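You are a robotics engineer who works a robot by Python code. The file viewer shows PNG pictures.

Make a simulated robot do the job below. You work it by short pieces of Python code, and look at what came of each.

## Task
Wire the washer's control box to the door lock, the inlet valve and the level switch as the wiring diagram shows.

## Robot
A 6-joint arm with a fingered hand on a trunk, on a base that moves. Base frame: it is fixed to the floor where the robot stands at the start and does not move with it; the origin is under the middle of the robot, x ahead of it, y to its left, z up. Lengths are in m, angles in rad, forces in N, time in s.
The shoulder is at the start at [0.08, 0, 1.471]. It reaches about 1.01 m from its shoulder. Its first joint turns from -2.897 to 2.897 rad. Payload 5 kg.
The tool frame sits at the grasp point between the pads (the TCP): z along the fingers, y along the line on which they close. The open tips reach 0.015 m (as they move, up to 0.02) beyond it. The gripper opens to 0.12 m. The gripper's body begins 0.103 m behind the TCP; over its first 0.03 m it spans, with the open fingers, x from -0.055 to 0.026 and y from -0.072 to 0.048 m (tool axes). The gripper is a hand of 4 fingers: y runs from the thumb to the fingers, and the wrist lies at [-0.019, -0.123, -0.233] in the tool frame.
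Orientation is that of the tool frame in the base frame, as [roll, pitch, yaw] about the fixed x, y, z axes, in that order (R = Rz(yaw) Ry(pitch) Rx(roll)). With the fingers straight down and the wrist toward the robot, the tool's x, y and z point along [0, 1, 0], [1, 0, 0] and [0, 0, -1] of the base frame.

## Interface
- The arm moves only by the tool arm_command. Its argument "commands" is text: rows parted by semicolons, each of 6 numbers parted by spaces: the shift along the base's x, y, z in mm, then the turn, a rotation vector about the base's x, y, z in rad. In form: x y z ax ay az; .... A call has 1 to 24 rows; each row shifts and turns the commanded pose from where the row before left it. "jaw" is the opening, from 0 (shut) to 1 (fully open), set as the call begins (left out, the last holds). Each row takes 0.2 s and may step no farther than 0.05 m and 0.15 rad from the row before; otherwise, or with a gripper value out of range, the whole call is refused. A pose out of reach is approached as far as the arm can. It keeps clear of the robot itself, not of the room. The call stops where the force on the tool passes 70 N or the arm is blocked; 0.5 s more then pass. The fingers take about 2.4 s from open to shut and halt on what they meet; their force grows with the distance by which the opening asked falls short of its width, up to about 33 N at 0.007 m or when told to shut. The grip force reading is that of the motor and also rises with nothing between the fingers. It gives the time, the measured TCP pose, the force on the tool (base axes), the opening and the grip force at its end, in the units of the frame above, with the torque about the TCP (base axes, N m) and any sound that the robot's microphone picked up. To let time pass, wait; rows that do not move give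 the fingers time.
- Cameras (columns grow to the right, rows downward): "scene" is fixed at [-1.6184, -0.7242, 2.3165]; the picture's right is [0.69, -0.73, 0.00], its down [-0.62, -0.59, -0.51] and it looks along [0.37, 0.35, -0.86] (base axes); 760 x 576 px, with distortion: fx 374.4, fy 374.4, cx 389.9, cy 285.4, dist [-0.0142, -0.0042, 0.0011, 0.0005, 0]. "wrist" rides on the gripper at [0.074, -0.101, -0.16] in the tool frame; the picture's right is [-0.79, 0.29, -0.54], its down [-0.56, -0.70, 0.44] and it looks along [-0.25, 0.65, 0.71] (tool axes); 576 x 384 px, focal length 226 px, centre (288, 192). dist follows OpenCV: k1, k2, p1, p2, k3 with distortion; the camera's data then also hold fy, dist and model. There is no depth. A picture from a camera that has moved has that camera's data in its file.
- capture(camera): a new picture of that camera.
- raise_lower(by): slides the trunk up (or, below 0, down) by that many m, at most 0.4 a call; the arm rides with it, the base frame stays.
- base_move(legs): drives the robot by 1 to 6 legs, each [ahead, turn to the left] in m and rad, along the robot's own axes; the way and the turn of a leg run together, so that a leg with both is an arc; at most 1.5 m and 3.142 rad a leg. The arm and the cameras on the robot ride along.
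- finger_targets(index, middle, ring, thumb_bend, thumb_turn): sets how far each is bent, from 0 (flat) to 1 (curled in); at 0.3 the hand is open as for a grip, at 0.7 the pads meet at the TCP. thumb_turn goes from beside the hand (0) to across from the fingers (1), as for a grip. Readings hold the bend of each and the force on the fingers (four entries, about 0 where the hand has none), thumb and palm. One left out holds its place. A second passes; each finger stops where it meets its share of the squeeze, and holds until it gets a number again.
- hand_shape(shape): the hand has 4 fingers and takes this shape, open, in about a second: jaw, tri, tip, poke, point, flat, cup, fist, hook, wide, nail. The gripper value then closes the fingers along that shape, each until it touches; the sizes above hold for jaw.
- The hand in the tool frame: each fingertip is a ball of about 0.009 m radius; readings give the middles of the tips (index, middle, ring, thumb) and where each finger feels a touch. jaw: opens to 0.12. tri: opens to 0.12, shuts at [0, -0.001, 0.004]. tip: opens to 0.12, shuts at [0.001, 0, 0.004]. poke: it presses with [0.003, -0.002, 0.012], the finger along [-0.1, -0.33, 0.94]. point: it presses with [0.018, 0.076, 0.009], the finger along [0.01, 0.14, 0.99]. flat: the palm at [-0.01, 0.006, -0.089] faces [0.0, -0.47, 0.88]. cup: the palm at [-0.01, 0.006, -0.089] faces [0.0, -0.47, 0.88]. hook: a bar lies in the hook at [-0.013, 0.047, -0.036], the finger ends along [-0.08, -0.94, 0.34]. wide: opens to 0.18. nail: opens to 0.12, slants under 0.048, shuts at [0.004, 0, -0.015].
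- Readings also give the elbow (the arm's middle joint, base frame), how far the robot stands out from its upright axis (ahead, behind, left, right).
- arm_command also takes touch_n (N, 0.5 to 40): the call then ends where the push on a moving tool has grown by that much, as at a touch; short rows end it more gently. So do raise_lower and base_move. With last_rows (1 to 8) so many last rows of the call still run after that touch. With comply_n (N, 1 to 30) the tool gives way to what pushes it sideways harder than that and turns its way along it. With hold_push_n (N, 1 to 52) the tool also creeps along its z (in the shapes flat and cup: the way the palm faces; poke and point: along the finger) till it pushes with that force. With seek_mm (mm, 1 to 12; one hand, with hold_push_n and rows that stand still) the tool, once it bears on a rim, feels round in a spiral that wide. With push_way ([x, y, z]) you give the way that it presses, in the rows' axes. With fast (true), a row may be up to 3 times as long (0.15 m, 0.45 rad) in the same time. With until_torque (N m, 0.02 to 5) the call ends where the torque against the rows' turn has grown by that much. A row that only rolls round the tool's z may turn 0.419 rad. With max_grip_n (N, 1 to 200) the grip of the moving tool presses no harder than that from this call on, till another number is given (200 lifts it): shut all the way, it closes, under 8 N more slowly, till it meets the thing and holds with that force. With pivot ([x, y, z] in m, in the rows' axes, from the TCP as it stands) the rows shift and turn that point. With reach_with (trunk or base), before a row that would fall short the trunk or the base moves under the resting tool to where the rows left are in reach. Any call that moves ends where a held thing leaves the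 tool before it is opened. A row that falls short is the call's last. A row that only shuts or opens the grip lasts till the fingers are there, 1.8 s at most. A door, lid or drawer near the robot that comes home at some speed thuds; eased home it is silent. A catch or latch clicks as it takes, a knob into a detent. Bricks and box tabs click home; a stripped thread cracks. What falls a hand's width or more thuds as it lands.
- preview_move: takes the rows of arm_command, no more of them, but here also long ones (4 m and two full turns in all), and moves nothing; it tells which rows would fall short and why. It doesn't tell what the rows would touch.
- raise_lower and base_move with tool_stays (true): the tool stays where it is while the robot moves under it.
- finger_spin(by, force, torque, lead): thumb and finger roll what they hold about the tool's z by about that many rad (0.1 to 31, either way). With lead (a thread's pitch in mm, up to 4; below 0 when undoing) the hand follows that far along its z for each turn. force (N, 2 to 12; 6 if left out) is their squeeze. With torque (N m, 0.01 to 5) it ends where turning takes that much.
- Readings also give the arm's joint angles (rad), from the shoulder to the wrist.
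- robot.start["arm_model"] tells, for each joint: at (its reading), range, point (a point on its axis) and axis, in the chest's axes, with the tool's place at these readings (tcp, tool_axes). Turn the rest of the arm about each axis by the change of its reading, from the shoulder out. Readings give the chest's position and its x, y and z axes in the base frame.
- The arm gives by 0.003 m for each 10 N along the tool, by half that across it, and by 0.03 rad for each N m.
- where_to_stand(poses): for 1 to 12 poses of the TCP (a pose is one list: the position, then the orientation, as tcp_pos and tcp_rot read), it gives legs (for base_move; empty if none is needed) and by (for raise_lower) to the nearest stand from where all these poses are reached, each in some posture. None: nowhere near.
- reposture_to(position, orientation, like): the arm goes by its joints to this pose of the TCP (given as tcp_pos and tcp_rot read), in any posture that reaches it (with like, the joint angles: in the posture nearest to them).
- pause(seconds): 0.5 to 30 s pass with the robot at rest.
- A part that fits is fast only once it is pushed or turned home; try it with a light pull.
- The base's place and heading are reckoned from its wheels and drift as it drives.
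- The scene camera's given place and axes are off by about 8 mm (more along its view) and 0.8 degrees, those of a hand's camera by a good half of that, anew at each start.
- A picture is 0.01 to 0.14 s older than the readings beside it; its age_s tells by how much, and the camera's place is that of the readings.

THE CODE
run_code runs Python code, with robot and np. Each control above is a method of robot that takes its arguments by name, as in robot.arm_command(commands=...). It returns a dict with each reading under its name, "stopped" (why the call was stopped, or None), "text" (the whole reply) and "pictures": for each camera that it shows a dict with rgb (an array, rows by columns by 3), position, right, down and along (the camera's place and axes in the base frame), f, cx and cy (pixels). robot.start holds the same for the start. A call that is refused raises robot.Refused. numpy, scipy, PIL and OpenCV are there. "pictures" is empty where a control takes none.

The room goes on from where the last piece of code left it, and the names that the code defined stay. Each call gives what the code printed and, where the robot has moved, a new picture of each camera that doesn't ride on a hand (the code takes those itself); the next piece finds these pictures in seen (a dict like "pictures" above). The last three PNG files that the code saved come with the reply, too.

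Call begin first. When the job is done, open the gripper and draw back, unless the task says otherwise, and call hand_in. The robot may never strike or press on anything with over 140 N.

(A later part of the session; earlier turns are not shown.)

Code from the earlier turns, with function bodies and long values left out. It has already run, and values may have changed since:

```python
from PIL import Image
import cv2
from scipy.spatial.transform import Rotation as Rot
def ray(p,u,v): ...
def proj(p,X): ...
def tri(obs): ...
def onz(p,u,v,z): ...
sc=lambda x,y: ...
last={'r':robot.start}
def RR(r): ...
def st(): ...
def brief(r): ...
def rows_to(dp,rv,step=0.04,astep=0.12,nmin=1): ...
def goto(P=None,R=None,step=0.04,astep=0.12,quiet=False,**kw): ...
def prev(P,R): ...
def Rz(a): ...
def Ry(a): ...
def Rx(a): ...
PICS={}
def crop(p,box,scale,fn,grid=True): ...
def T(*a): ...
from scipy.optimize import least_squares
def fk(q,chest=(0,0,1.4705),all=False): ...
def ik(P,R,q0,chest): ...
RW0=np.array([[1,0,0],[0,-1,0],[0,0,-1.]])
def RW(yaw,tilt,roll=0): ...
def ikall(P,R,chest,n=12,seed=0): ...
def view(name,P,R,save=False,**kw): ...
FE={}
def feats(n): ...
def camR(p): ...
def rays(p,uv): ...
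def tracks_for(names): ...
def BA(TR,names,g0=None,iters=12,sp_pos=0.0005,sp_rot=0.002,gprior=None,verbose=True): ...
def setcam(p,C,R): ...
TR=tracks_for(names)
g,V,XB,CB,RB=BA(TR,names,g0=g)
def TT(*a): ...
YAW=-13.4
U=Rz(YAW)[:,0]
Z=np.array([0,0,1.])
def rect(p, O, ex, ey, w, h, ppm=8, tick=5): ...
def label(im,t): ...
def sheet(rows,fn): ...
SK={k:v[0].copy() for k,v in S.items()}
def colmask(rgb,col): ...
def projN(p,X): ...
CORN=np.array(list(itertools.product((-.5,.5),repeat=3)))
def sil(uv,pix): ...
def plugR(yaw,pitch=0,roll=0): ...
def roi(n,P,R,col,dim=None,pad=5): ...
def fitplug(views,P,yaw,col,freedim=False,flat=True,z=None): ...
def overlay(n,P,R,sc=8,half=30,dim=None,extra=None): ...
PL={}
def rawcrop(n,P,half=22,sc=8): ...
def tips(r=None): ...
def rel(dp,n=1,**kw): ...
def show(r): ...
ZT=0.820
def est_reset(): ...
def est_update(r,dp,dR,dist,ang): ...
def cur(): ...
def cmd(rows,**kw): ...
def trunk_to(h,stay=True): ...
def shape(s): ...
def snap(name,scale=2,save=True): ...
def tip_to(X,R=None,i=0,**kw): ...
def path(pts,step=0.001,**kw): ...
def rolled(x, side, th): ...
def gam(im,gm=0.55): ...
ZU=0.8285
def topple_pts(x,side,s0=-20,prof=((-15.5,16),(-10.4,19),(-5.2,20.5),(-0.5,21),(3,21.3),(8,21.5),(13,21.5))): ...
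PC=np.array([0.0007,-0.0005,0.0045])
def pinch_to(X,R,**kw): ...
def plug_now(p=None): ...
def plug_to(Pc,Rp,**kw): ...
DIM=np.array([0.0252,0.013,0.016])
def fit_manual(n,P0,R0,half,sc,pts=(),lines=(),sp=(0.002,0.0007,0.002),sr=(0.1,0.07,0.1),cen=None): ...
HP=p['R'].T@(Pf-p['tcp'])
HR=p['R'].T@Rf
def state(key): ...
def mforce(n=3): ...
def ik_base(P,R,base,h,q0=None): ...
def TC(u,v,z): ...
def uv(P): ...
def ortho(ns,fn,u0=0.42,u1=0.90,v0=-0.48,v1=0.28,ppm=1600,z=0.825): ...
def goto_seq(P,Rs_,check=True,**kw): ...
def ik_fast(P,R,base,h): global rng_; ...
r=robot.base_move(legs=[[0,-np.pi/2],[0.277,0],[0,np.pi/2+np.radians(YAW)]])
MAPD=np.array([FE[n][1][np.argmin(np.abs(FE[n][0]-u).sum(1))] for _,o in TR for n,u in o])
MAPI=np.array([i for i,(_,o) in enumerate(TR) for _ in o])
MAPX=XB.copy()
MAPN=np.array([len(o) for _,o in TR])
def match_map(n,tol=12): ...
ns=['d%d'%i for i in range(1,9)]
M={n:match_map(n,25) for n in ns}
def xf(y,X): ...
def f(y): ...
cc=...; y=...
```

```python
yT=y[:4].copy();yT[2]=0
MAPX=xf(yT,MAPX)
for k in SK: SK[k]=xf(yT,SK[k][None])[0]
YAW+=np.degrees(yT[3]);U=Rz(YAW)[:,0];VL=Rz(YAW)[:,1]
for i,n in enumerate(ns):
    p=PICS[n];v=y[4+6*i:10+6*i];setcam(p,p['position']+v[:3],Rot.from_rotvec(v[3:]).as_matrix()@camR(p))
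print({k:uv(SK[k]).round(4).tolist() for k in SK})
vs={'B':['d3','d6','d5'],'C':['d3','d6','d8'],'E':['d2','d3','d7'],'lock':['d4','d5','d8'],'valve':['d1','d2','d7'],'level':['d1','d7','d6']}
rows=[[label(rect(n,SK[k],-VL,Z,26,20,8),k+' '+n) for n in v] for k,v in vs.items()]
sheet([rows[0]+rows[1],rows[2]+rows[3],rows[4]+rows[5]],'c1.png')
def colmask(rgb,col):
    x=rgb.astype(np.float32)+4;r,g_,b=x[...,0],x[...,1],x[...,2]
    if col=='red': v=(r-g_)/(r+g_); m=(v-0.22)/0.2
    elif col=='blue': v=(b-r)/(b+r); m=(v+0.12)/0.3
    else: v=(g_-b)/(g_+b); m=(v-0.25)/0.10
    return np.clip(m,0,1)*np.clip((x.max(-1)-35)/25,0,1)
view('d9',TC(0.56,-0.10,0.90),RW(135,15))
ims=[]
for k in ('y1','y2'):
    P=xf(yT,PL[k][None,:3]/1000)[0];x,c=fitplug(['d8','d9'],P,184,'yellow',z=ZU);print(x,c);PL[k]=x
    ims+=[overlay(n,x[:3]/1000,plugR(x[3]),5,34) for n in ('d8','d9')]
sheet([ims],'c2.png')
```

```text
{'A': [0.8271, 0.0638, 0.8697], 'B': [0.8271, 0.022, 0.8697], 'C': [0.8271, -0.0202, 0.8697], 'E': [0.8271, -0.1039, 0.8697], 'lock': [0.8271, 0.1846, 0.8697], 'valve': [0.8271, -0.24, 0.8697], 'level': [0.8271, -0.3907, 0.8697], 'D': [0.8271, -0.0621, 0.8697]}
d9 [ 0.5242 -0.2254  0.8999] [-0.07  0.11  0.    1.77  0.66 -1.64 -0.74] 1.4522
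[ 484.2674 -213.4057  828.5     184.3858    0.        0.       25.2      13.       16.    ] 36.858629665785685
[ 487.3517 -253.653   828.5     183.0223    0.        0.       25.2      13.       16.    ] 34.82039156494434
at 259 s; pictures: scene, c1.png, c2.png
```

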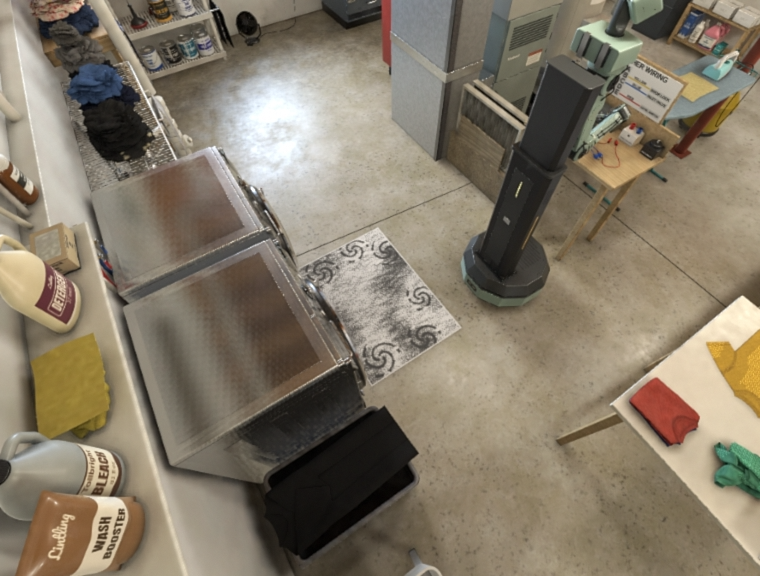

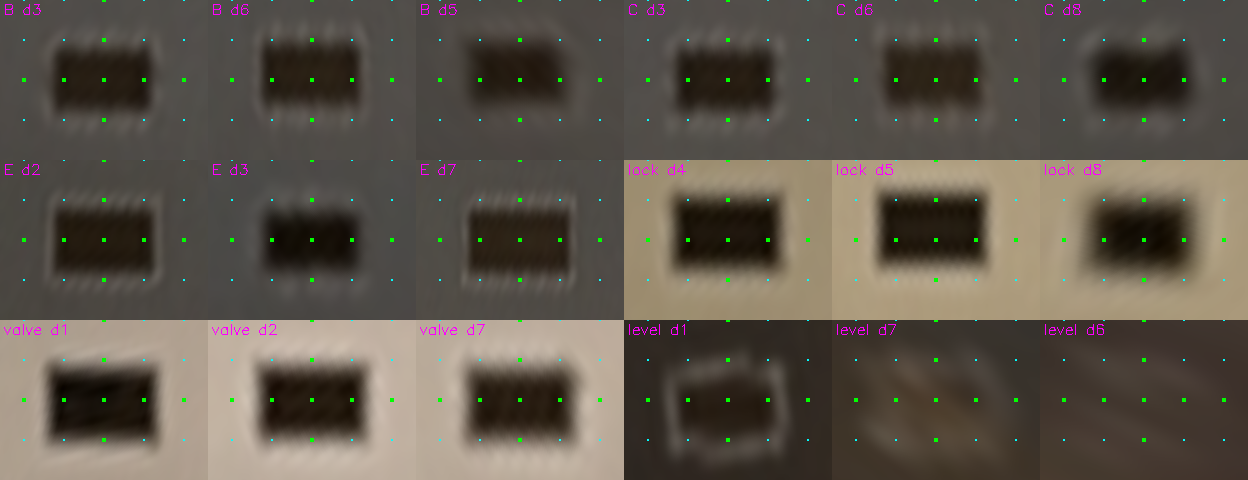

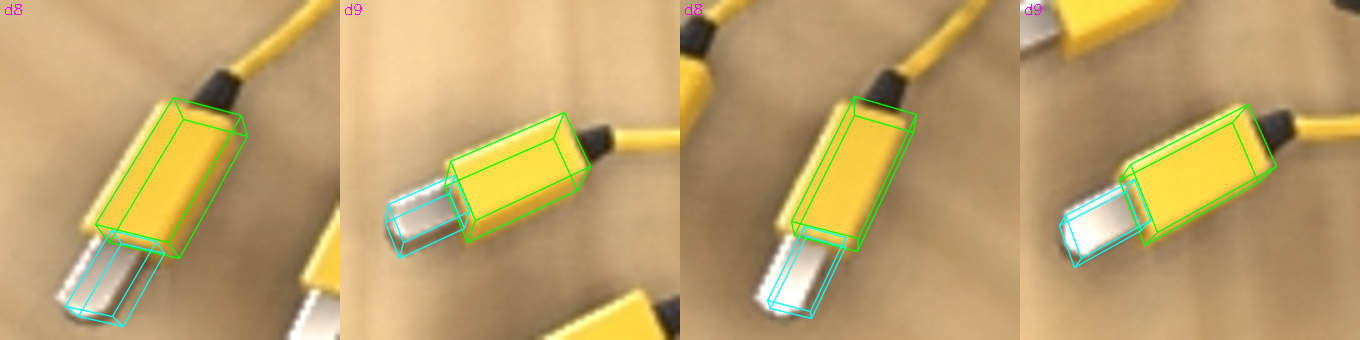

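```python
def colmask(rgb,col):
    x=rgb.astype(np.float32)+4;r,g_,b=x[...,0],x[...,1],x[...,2]
    if col=='red': v=(r-g_)/(r+g_); m=(v-0.22)/0.2
    elif col=='blue': v=(b-r)/(b+r); m=(v+0.12)/0.3
    else: v=(g_-b)/(g_+b); m=np.maximum((v-0.28)/0.17,(g_-b-58)/40)
    return np.clip(m,0,1)*np.clip((x.max(-1)-35)/25,0,1)
ims=[]
for k in ('y1','y2'):
    x,c=fitplug(['d8','d9'],PL[k][:3]/1000,184,'yellow',z=ZU);print(x,c);PL[k]=x
    ims+=[overlay(n,x[:3]/1000,plugR(x[3]),5,34) for n in ('d8','d9')]
trunk_to(1.505)
cmd(['0 0 0 0 0 0'],jaw=0.2)
x=PL['y1'];TAU=25;RHO=-7
def grasp_pose(x,tau=TAU,rho=RHO,back=0.002,h=0.0128):
    Rg=RW(x[3],tau,rho);G=np.r_[x[:2]/1000,ZT+h]-plugR(x[3])[:,0]*back
    return G-Rg@PC,Rg
Pg,Rg=grasp_pose(x)
print(prev(Pg,Rg))
goto_seq(Pg+[0,0,0.03],[RW(160,20,-4),Rg]);st();snap('g0')
ims2=[overlay('g0',PL[k][:3]/1000,plugR(PL[k][3]),10,34) for k in ('y1','y2')]
sheet([ims,ims2],'c1.png')
```

```text
[ 484.3225 -212.6332  828.5     184.3577    0.        0.       25.2      13.       16.    ] 27.396294936461334
[ 487.2935 -252.8234  828.5     183.2422    0.        0.       25.2      13.       16.    ] 31.490857564223724
chest [0.0019, -0.276, 1.5046] None
every row is in reach
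fingertips at the last pose, as now bent (base frame): [[0.484, -0.191, 0.835], [0.523, -0.22, 0.88], [0.547, -0.221, 0.88], [0.489, -0.233, 0.831]]
t 263.4 pos [ 0.4876 -0.2121  0.8661] rot [ 3.002 -0.435 -3.003] F [0.3, -1.6, -0.6] gap 0.0239 g 0.0 stop None
   q [-0.14  0.45  0.    0.94  0.71 -1.91 -1.57] elbow [0.2919, -0.3162, 1.1533]
at 264 s; pictures: scene, g0.png, c1.png
```

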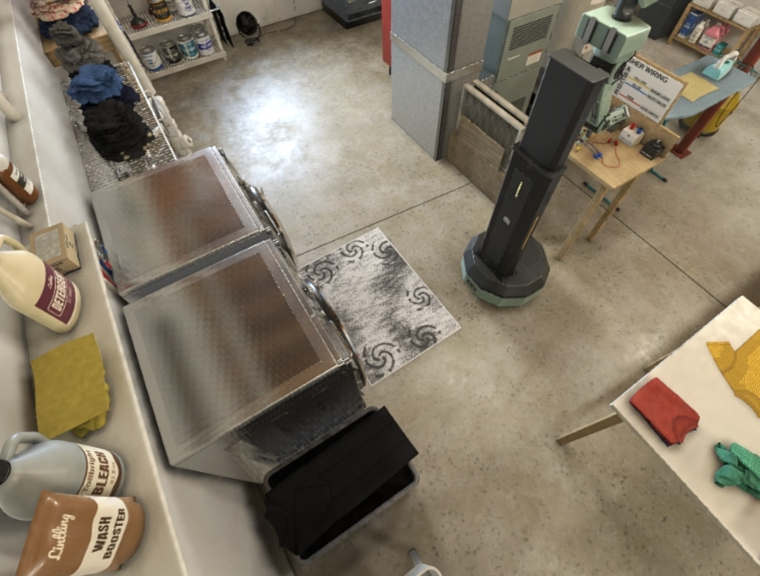

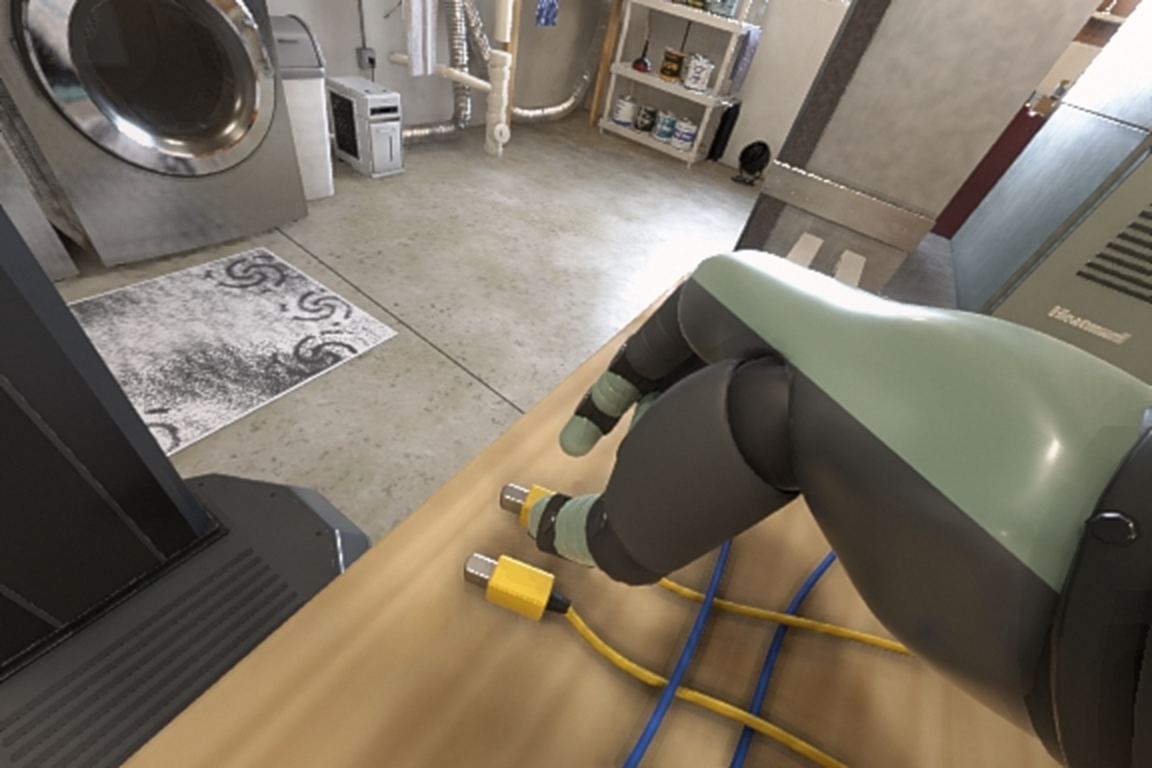

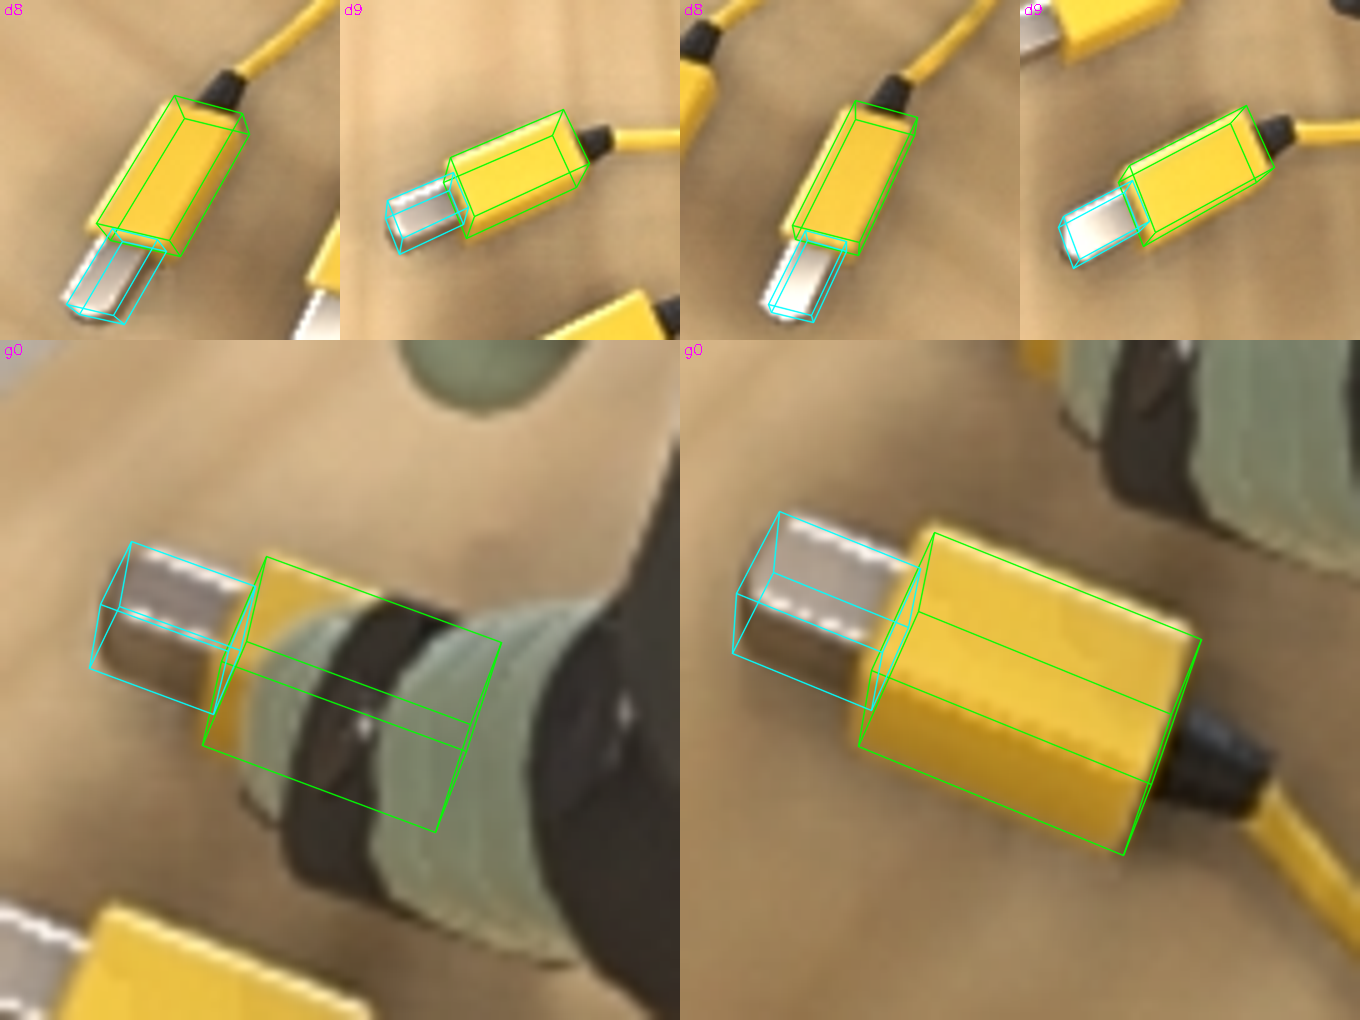

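```python
def ftips(r=None): return np.array((r or last['r'])['fingertips'])[[0,3]]
def grab(x,Pg,Rg,jaw=0.165):
    cmd(['0 0 0 0 0 0']*2,jaw=jaw)
    goto(Pg+[0,0,0.012],Rg,step=0.006,quiet=True);st();goto(Pg+[0,0,0.003],Rg,step=0.003,quiet=True)
    for i in range(3):
        rel([0,0,-0.001]);F=mforce(2);r=last['r'];print(tips()[[0,3],2]-ZT,F.round(1),r['finger forces'])
        if max(r['finger forces'])>0.8: break
    snap('g1',save=False)
    r=cmd(['0 0 0 0 0 0']*3,jaw=0,max_grip_n=200);r=st();show(r);print(ftips().tolist());snap('g2',save=False)
    r=rel([0,0,0.012],6);r=st();show(r);print(ftips().tolist());snap('g3',save=False)
    global HP,HR
    p=PICS['g2'];HP=p['R'].T@(x[:3]/1000-p['tcp']);HR=p['R'].T@plugR(x[3]);print('HP',HP)
    sheet([[overlay('g1',x[:3]/1000,plugR(x[3]),7,30),overlay('g2',x[:3]/1000,plugR(x[3]),7,30),overlay('g3',*plug_now(PICS['g3']),7,30)]],'c1.png')
grab(x,Pg,Rg)
```

```text
[0.0175 0.0131] [0.2 0.7 0.3] [0.1, 0.1, 0.1, 0.0, 0.2, 0.0]
[0.018  0.0139] [ 0.7 -0.3  1.9] [0.0, 0.0, 0.0, 0.1, 2.2, 0.1]
t 271.8 pos [ 0.4895 -0.2123  0.8384] rot [ 3.003 -0.432 -3.007] F [-0.3, -1.0, -1.0] gap 0.0102 g 14.7 stop None
   ff [13.7, 0.0, 0.0, 0.0, 13.7, 0.0] tips [[0.4843, -0.1998, 0.8363], [0.4898, -0.2256, 0.8336]] {'mean force': [0.03, 0.17, 0.4], 'touch': [[0.002, 0.0068, 0.0043], None, None, [-0.0001, -0.0055, 0.0044]]}
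[[0.0023, 0.0125, 0.0051], [-0.0007, -0.0138, 0.0031]]
t 273.8 pos [ 0.4891 -0.2124  0.8492] rot [ 3.003 -0.432 -3.007] F [0.4, 1.2, -0.4] gap 0.0106 g 14.0 stop None
   ff [13.4, 0.1, 0.0, 0.1, 13.4, 0.0] tips [[0.4839, -0.1999, 0.8471], [0.4889, -0.2266, 0.8441]] {'mean force': [0.13, 0.4, -0.44], 'touch': [[0.0024, 0.0071, 0.004], None, None, [0.0009, -0.0071, 0.0041]]}
[[0.0023, 0.0125, 0.0051], [-0.0002, -0.0147, 0.0035]]
HP [ 0.0005 -0.001   0.011 ]
at 274 s; pictures: scene, c1.png
```

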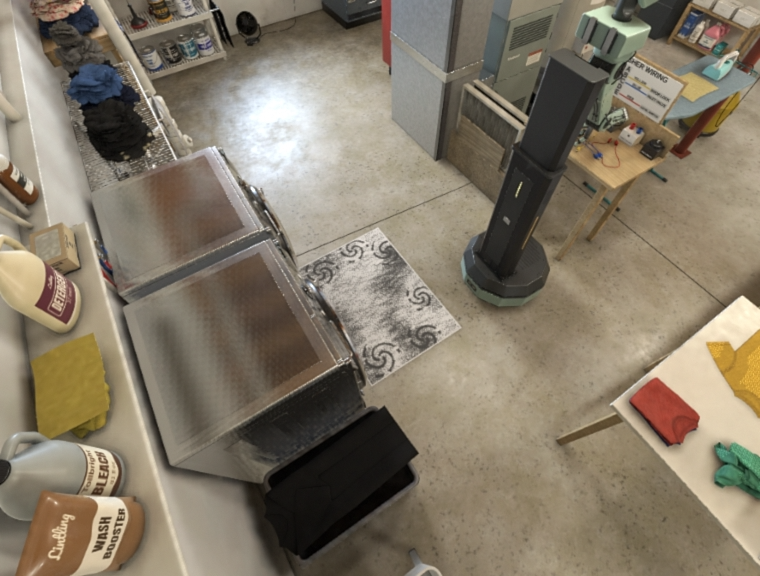

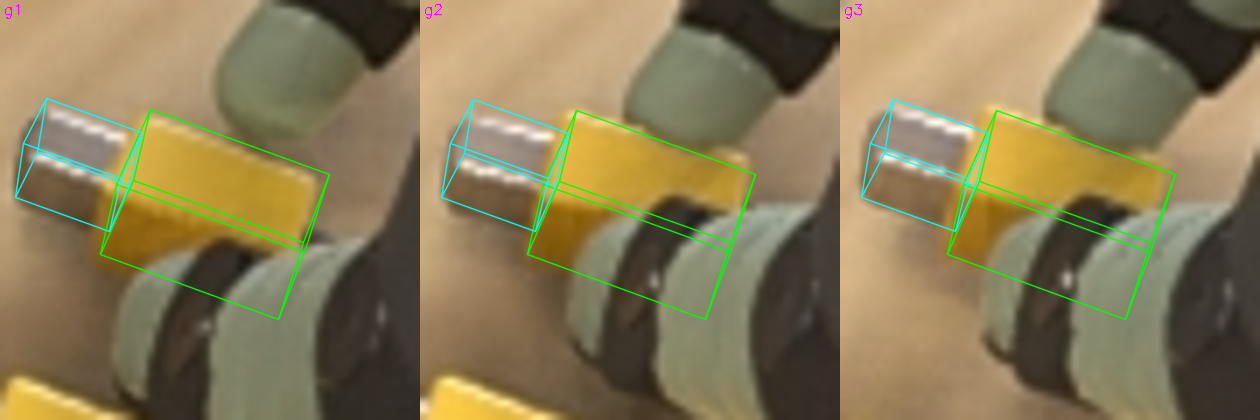

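```python
rel([0,0,-0.0115],6);cmd(['0 0 0 0 0 0']*3,jaw=0.18);rel([0,0,0.008],3);st();snap('g0',save=False)
x,c=fitplug(['g0'],PL['y1'][:3]/1000,186,'yellow',z=ZU);print(x,c)
Image.fromarray(overlay('g0',x[:3]/1000,plugR(x[3]),10,34)).save('c1.png')
```

```text
[ 482.7847 -210.5337  828.5     187.3184    0.        0.       25.2      13.       16.    ] 82.11347018938912
at 279 s; pictures: scene, c1.png
```

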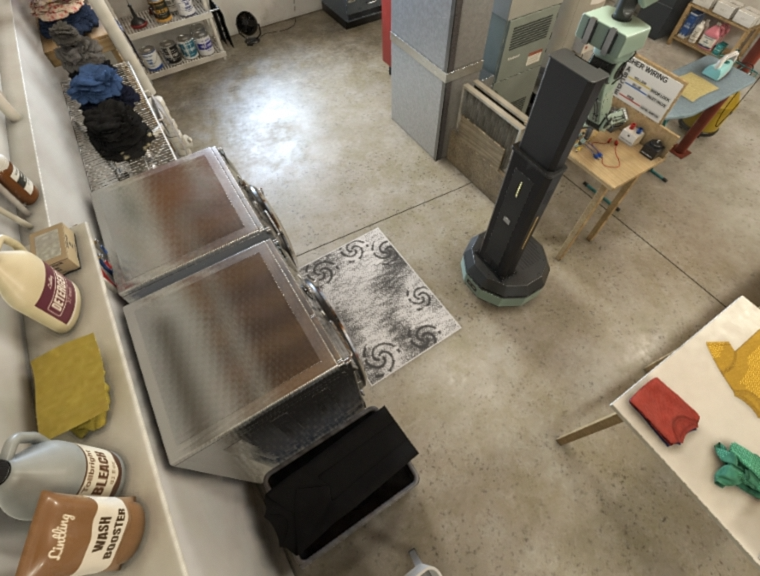

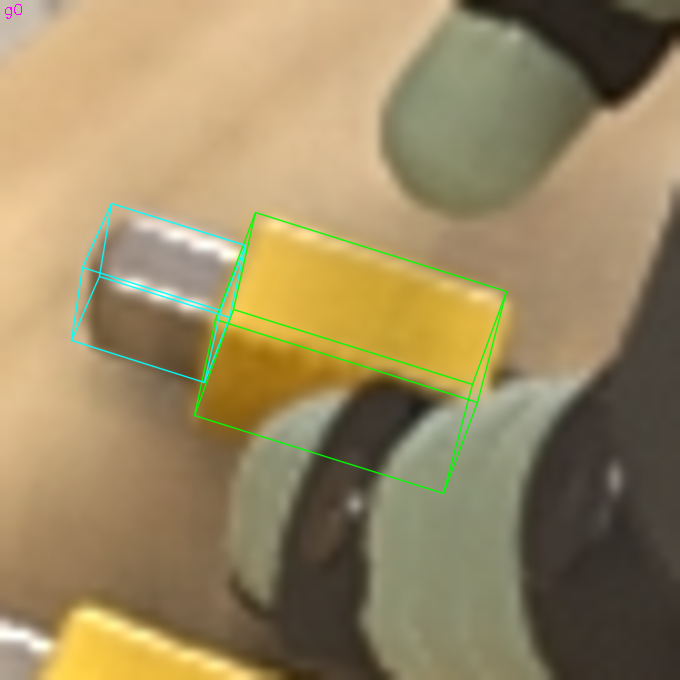

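```python
def roi(n,P,R,col,dim=None,pad=5):
    p=PICS[n];uv_=projN(p,P+(CORN*(DIM if dim is None else dim))@R.T)
    x0,y0=np.maximum(uv_.min(0).astype(int)-pad-6,0);x1,y1=np.minimum(uv_.max(0).astype(int)+pad+7,[576,384])
    if x1-x0<5 or y1-y0<5: return None
    im=p['rgb'][y0:y1,x0:x1];m=colmask(im,col);I=im.astype(float)
    hand=((I[...,0]-I[...,1])<0.09*I[...,0]+4)&(m<0.3)&((I[...,0]-I[...,2])<0.33*I[...,0]+5)
    hand=cv2.dilate(cv2.morphologyEx(hand.astype(np.uint8),cv2.MORPH_OPEN,np.ones((4,4))),np.ones((3,3)))>0
    nl,lab=cv2.connectedComponents(cv2.morphologyEx((m>.5).astype(np.uint8),cv2.MORPH_OPEN,np.ones((3,3))))
    if nl<2: return None
    yy,xx=np.mgrid[y0:y1,x0:x1];pix=np.c_[xx.ravel(),yy.ravel()].astype(float)
    s0=sil(uv_,pix).reshape(m.shape)
    k=1+np.argmax([s0[lab==i].sum() for i in range(1,nl)])
    keep=cv2.dilate((lab==k).astype(np.uint8),np.ones((5,5)))>0
    ok=~hand.ravel()
    return p,pix[ok],(m*keep).ravel()[ok]
x,c=fitplug(['g0'],x[:3]/1000,186,'yellow',z=ZU);print(x,c);PL['y1']=x
im0=overlay('g0',x[:3]/1000,plugR(x[3]),7,30)
def grasp_pose(x,tau=25,rho=-2,back=0.002,h=0.0105,dyaw=-3):
    Rg=RW(x[3]+dyaw,tau,rho);G=np.r_[x[:2]/1000,ZT+h]-plugR(x[3])[:,0]*back
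    return G-Rg@np.array([0.001,-0.001,0.0043]),Rg
def grab(x,Pg,Rg,jaw=0.165,fmax=3.5):
    global HP,HR
    if jaw is not None: cmd(['0 0 0 0 0 0']*2,jaw=jaw)
    goto(Pg+[0,0,0.012],Rg,step=0.006,quiet=True);st();goto(Pg+[0,0,0.004],Rg,step=0.003,quiet=True)
    for i in range(6):
        rel([0,0,-0.001]);F=mforce(2);r=last['r'];print(tips()[[0,3],2]-ZT,F.round(1),r['finger forces'])
        if sum(r['finger forces'])>fmax: break
    snap('g1',save=False)
    r=cmd(['0 0 0 0 0 0']*3,jaw=0,max_grip_n=200);r=st();show(r);print(ftips().tolist());snap('g2',save=False)
    r=rel([0,0,0.012],6);r=st();show(r);print(ftips().tolist());snap('g3',save=False)
    p=PICS['g2'];HP=p['R'].T@(x[:3]/1000-p['tcp']);HR=p['R'].T@plugR(x[3]);print('HP',HP)
    sheet([[overlay('g1',x[:3]/1000,plugR(x[3]),7,30),overlay('g2',x[:3]/1000,plugR(x[3]),7,30),overlay('g3',*plug_now(PICS['g3']),7,30)]],'c1.png')
Pg,Rg=grasp_pose(x)
print(prev(Pg,Rg))
grab(x,Pg,Rg,jaw=None)
Image.fromarray(im0).save('c2.png')
```

```text
[ 483.3902 -211.6096  828.5     185.235     0.        0.       25.2      13.       16.    ] 15.46919271851914
every row is in reach
fingertips at the last pose, as now bent (base frame): [[0.484, -0.19, 0.83], [0.522, -0.214, 0.879], [0.546, -0.217, 0.88], [0.487, -0.231, 0.83]]
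[0.0146 0.0138] [0.2 0.2 0.4] [0.0, 0.0, 0.0, 0.0, 0.0, 0.0]
[0.0137 0.0129] [-0.  -0.3  3.1] [0.0, 0.0, 0.0, 0.0, 3.3, 0.0]
[0.0143 0.0139] [-0.1  0.2  4.6] [0.0, 0.0, 0.0, 0.0, 4.4, 0.0]
t 286.9 pos [ 0.4884 -0.2114  0.8367] rot [ 3.107 -0.44  -3.09 ] F [0.5, -1.4, 3.7] gap 0.0068 g 32.7 stop None
   ff [32.2, 0.0, 0.1, 0.0, 35.5, 0.1] tips [[0.4838, -0.2003, 0.8329], [0.4859, -0.2249, 0.8336]] {'mean force': [0.38, -1.01, 3.21], 'touch': [[0.0022, 0.0065, 0.0033], None, None, [0.0003, -0.0092, 0.0048]]}
[[0.002, 0.0111, 0.0055], [0.0016, -0.0135, 0.0037]]
t 289.1 pos [ 0.4883 -0.21    0.8464] rot [ 3.105 -0.44  -3.089] F [0.0, 0.1, 0.4] gap 0.0074 g 15.1 stop None
   ff [14.4, 0.0, 0.0, 0.0, 14.4, 0.0] tips [[0.4835, -0.1983, 0.8432], [0.4876, -0.2253, 0.8434]] {'mean force': [-0.31, -0.47, -0.19], 'touch': [[0.0023, 0.0058, 0.0051], None, None, [0.0006, -0.0073, 0.0042]]}
[[0.0024, 0.0118, 0.0051], [0.0001, -0.0154, 0.0028]]
HP [ 0.0009 -0.001   0.0089]
at 289 s; pictures: scene, c1.png, c2.png
```

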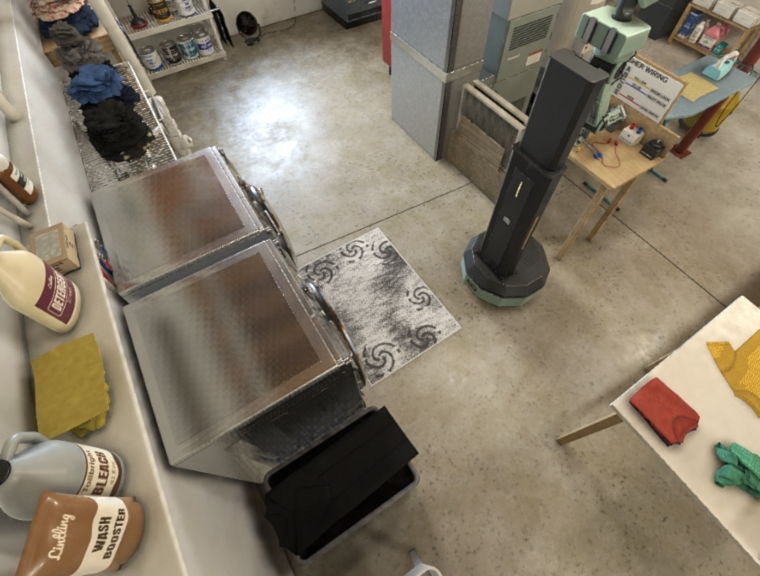

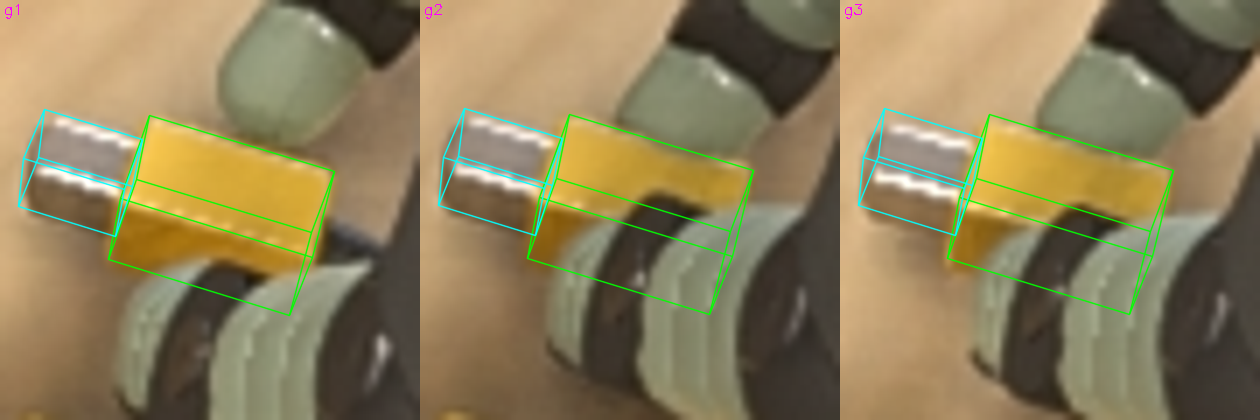

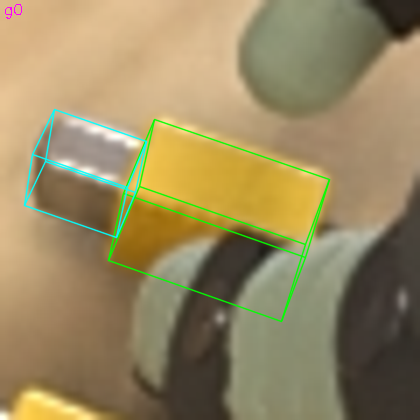

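```python
Q=np.c_[MAPX@U,MAPX@VL,MAPX[:,2]];s_=(Q[:,1]>0.27)&(Q[:,1]<0.9)&(Q[:,0]>0.2)&(Q[:,0]<1.0)&(Q[:,2]>0.3);print(Q[s_].round(2)[np.argsort(Q[s_][:,1])][:25].tolist())
def carry(u,v,z,yaw,roll=0,step=0.012,astep=0.06):
    Rp=plugR(YAW+yaw,0,roll);R=Rp@HR.T
    return goto_seq(TC(u,v,z)-R@HP,[R],step=step,astep=astep)
carry(0.50,-0.03,0.845,160)
carry(0.51,0.06,0.845,110);snap('c2')
print(mforce(),last['r']['grasp_force'])
```

```text
[[0.69, 0.55, 0.65]]
t 291.9 pos [ 0.4848 -0.1448  0.8524] rot [ 3.105 -0.435  2.531] F [1.0, 0.3, -1.8] gap 0.0073 g 14.4 stop None
   q [-0.19  0.12  0.    1.42  0.79 -1.49 -0.91] elbow [0.1634, -0.3014, 1.1044]
t 295.7 pos [ 0.51   -0.064   0.8512] rot [ 3.111 -0.44   1.646] F [0.7, -1.5, 0.0] gap 0.0073 g 15.0 stop None
   q [-0.58 -0.12  0.    1.68  0.23 -0.79  0.32] elbow [0.0704, -0.3005, 1.0954]
[ 0.0006  0.0412 -0.1   ] 14.4
at 296 s; pictures: scene, c2.png
```

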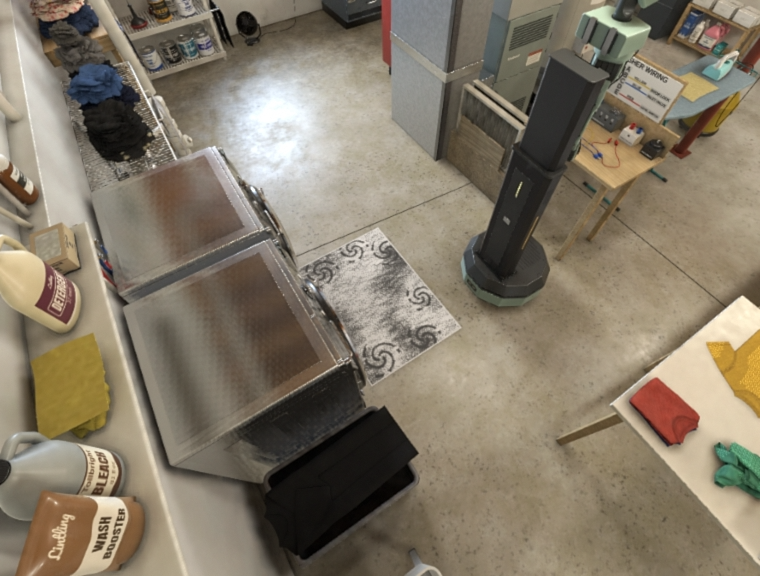

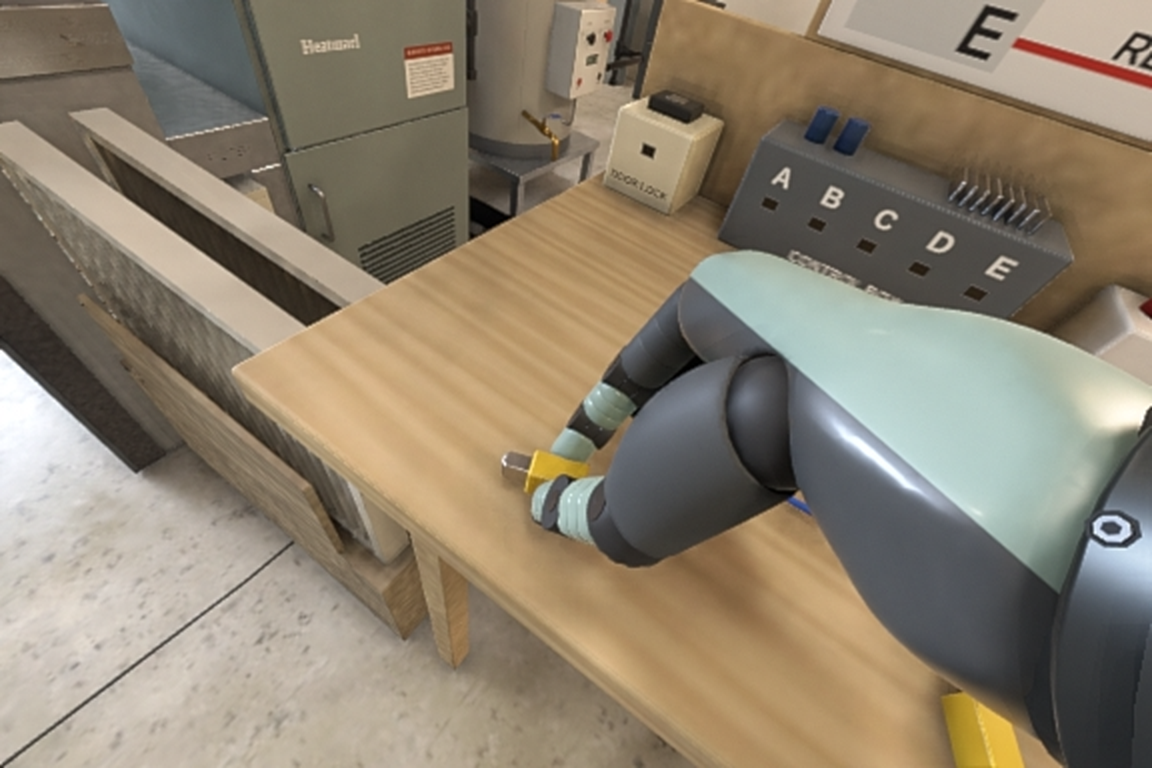

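```python
carry(0.55,0.14,0.845,70)
trunk_to(1.42)
carry(0.62,0.18,0.850,30)
snap('c1')
trunk_to(1.36)
carry(0.68,0.185,0.875,0);snap('c2')
print(mforce(),last['r']['grasp_force'])
```

```text
t 299.2 pos [0.5682 0.0081 0.8519] rot [ 3.102 -0.439  0.954] F [0.4, 0.3, -0.1] gap 0.0073 g 15.0 stop None
   q [-0.99  0.12  0.    1.41 -0.68 -1.06  1.71] elbow [0.1427, -0.2359, 1.1038]
chest [0.0027, -0.2756, 1.4233] None
t 304.3 pos [0.6397 0.0309 0.856 ] rot [ 3.104 -0.438  0.254] F [0.3, 0.9, -0.4] gap 0.0069 g 15.0 stop None
   q [-1.04  0.58  0.    0.95 -0.79 -1.59  2.28] elbow [0.2597, -0.1124, 1.1036]
chest [0.0023, -0.2763, 1.3603] None
PREVIEW would fall short: row 8, 9 (row 8: the arm is stretched; short by 0.007 m and 0.052 rad; the last pose is in reach with the trunk moved by -0.1 m; with reach_with the robot looks for a place from which the rows are in reach)
[-0.0046  0.0195  0.21  ] 14.8
at 307 s; pictures: scene, c1.png, c2.png
```

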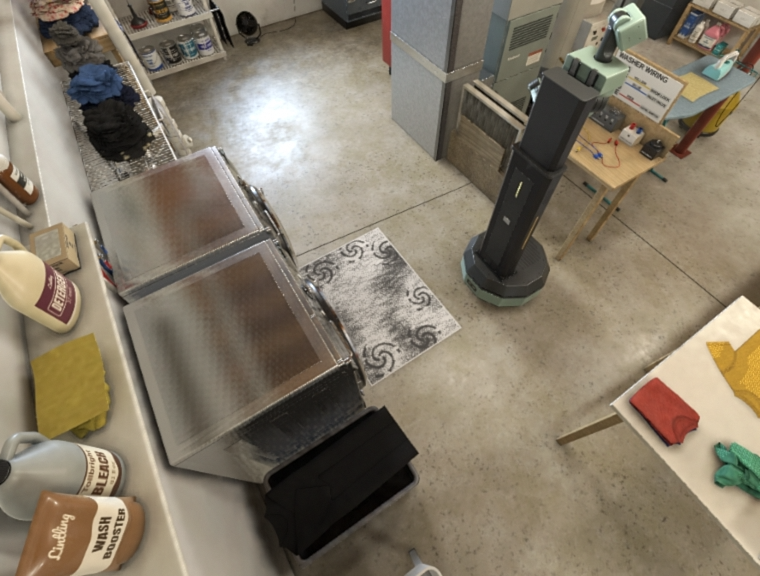

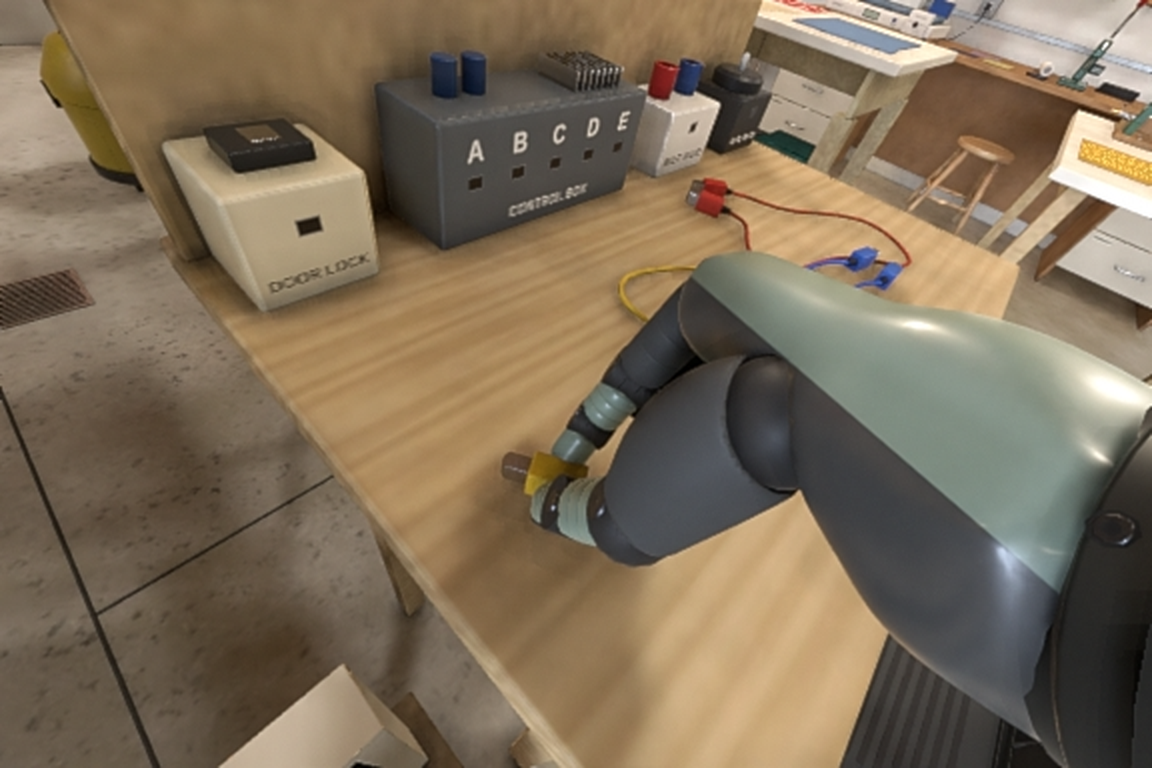

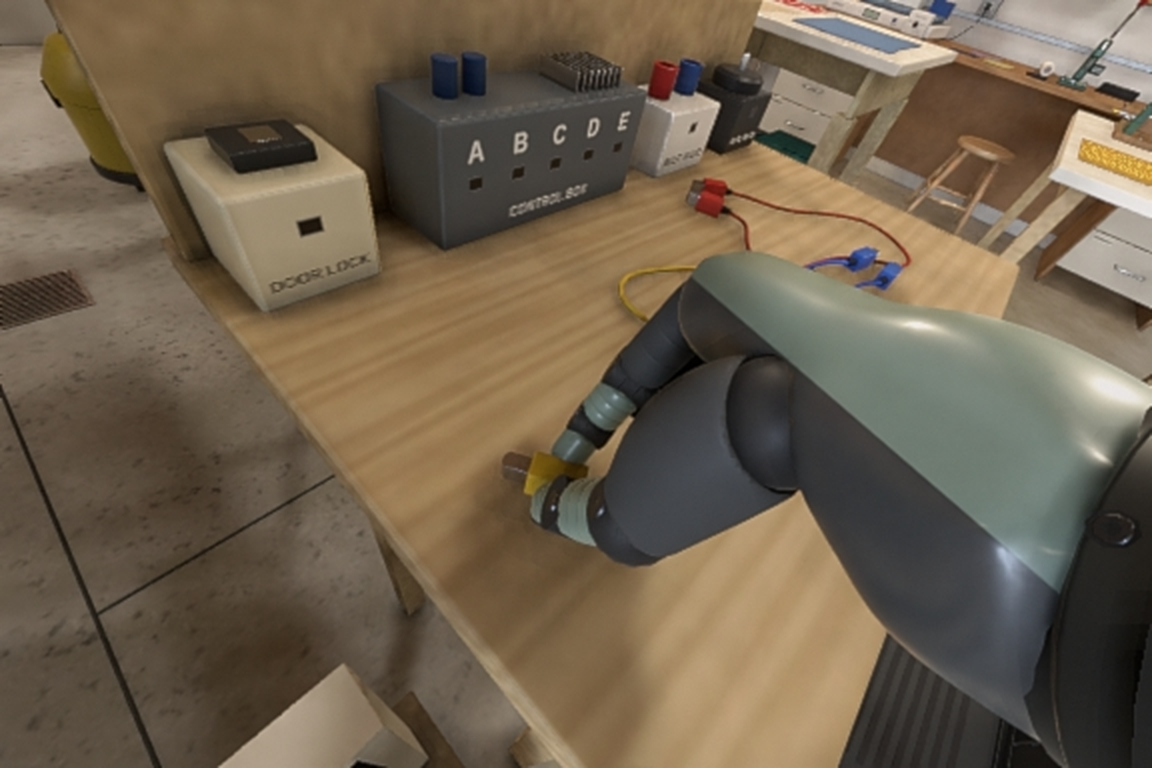

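```python
carry(0.66,0.185,0.885,15,45)
carry(0.72,0.185,0.89,0,88)
r=st();snap('c2');print(mforce(),last['r']['grasp_force'],ftips().tolist())
Image.fromarray(seen['scene']['rgb']).crop((540,70,700,200)).resize((1120,910),Image.LANCZOS).save('c3.png') if False else None
Image.fromarray(overlay('c2',*plug_now(),12,40)).save('c1.png')
```

```text
t 310.2 pos [0.679  0.024  0.8906] rot [-2.349 -0.278 -0.312] F [-0.2, -0.8, -0.2] gap 0.0071 g 14.6 stop None
   q [-0.75  0.52  0.    1.47 -0.1  -1.69  2.34] elbow [0.2874, -0.1828, 1.0254]
t 313.5 pos [0.7355 0.0096 0.8879] rot [-1.653  0.024 -0.674] F [0.0, -0.2, 0.1] gap 0.0071 g 14.4 stop None
   q [-0.52  0.37  0.    1.42  0.52 -1.12  2.46] elbow [0.2598, -0.2487, 0.9937]
[ 0.1166 -0.3219  0.21  ] 15.1 [[0.0017, 0.0117, 0.0055], [0.0006, -0.0148, 0.0037]]
at 315 s; pictures: scene, c2.png, c1.png
```

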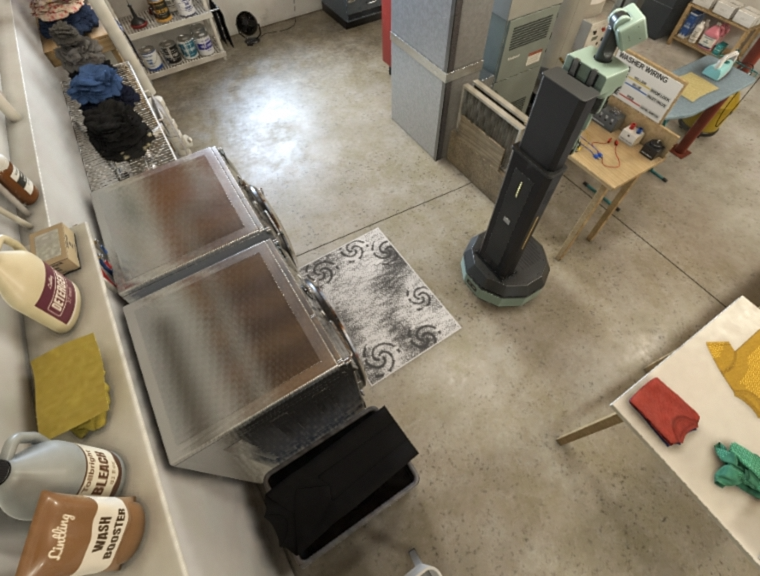

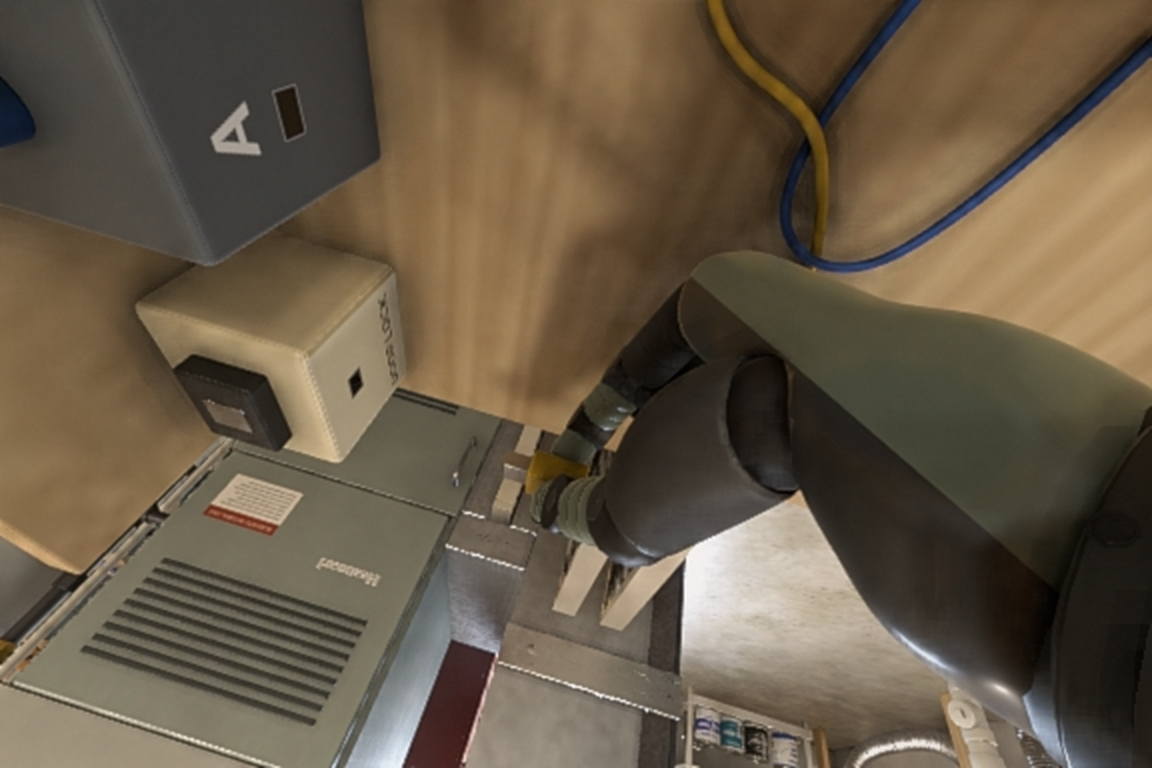

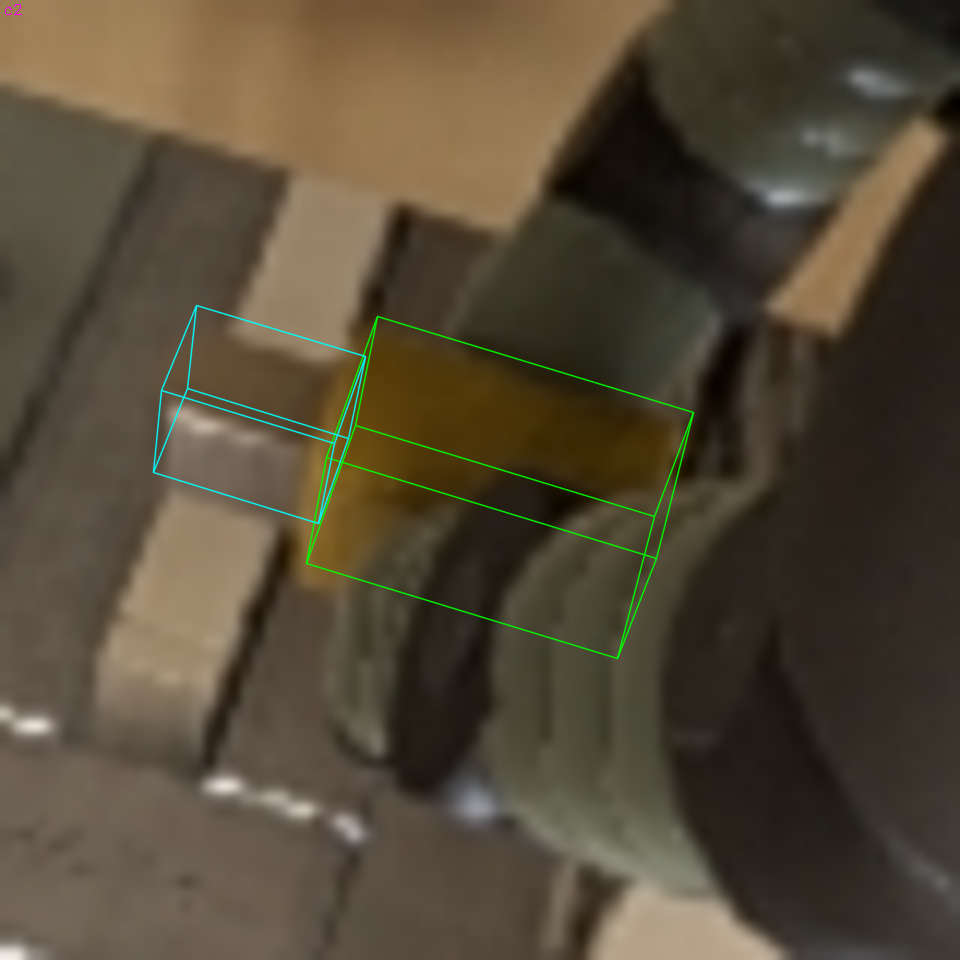

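```python
def refit(n,pts,lines,half=40,sc=12):
    global HP,HR
    p=PICS[n];P0,R0=plug_now(p);ft=np.array(p['tips'])[[0,3]]
    # lateral prior from the fingertips
    dy=ft[:,1].mean()-HP[1];P1=P0+p['R'][:,1]*dy
    Pf,Rf=fit_manual(n,P1,R0,half,sc,pts,lines,cen=P0)
    HP=p['R'].T@(Pf-p['tcp']);HR=p['R'].T@Rf;print('HP',HP,'hand rel plug (roll,-tilt,yaw)',Rot.from_matrix(HR.T@RW0.T).as_euler('yxz',degrees=True)[[1,0,2]].round(1))
    return overlay(n,Pf,Rf,sc,half)
C_FTF=(12.6,-6.3,7.8);C_RTF=(-12.6,-6.3,7.8);C_FBN=(12.6,6.3,-7.8)
L_HI=((13,3.6,5.6),(25,3.6,5.6));L_FAR=((13,-4,6),(25,-4,6));L_BOT=((13,4,-6),(25,4,-6));L_FRONT=((12.6,-6.5,8),(12.6,6.5,8));L_TOPFAR=((-12,-6.5,8),(12,-6.5,8))
im=refit('c2',[(C_RTF,(680,428)),(C_FBN,(294,583))],[(*L_HI,(172,410)),(*L_HI,(290,448)),(*L_FAR,(240,335)),(*L_FAR,(335,362)),(*L_BOT,(175,487)),(*L_BOT,(278,518)),(*L_FRONT,(345,350)),(*L_FRONT,(306,470)),(*L_TOPFAR,(400,338))])
Image.fromarray(im).save('c1.png')
```

```text
d [ 0.7   0.4  -0.33] [-2.1  1.9 -1.1] res [0.7 0.3 0.2 2.5 0.  0.4 0.1 0.3 0.8 1.  1.2 0.2 0.2]
HP [ 0.0014 -0.002   0.0095] hand rel plug (roll,-tilt,yaw) [  0.4 -27.1  -2. ]
at 315 s; pictures: c1.png
```

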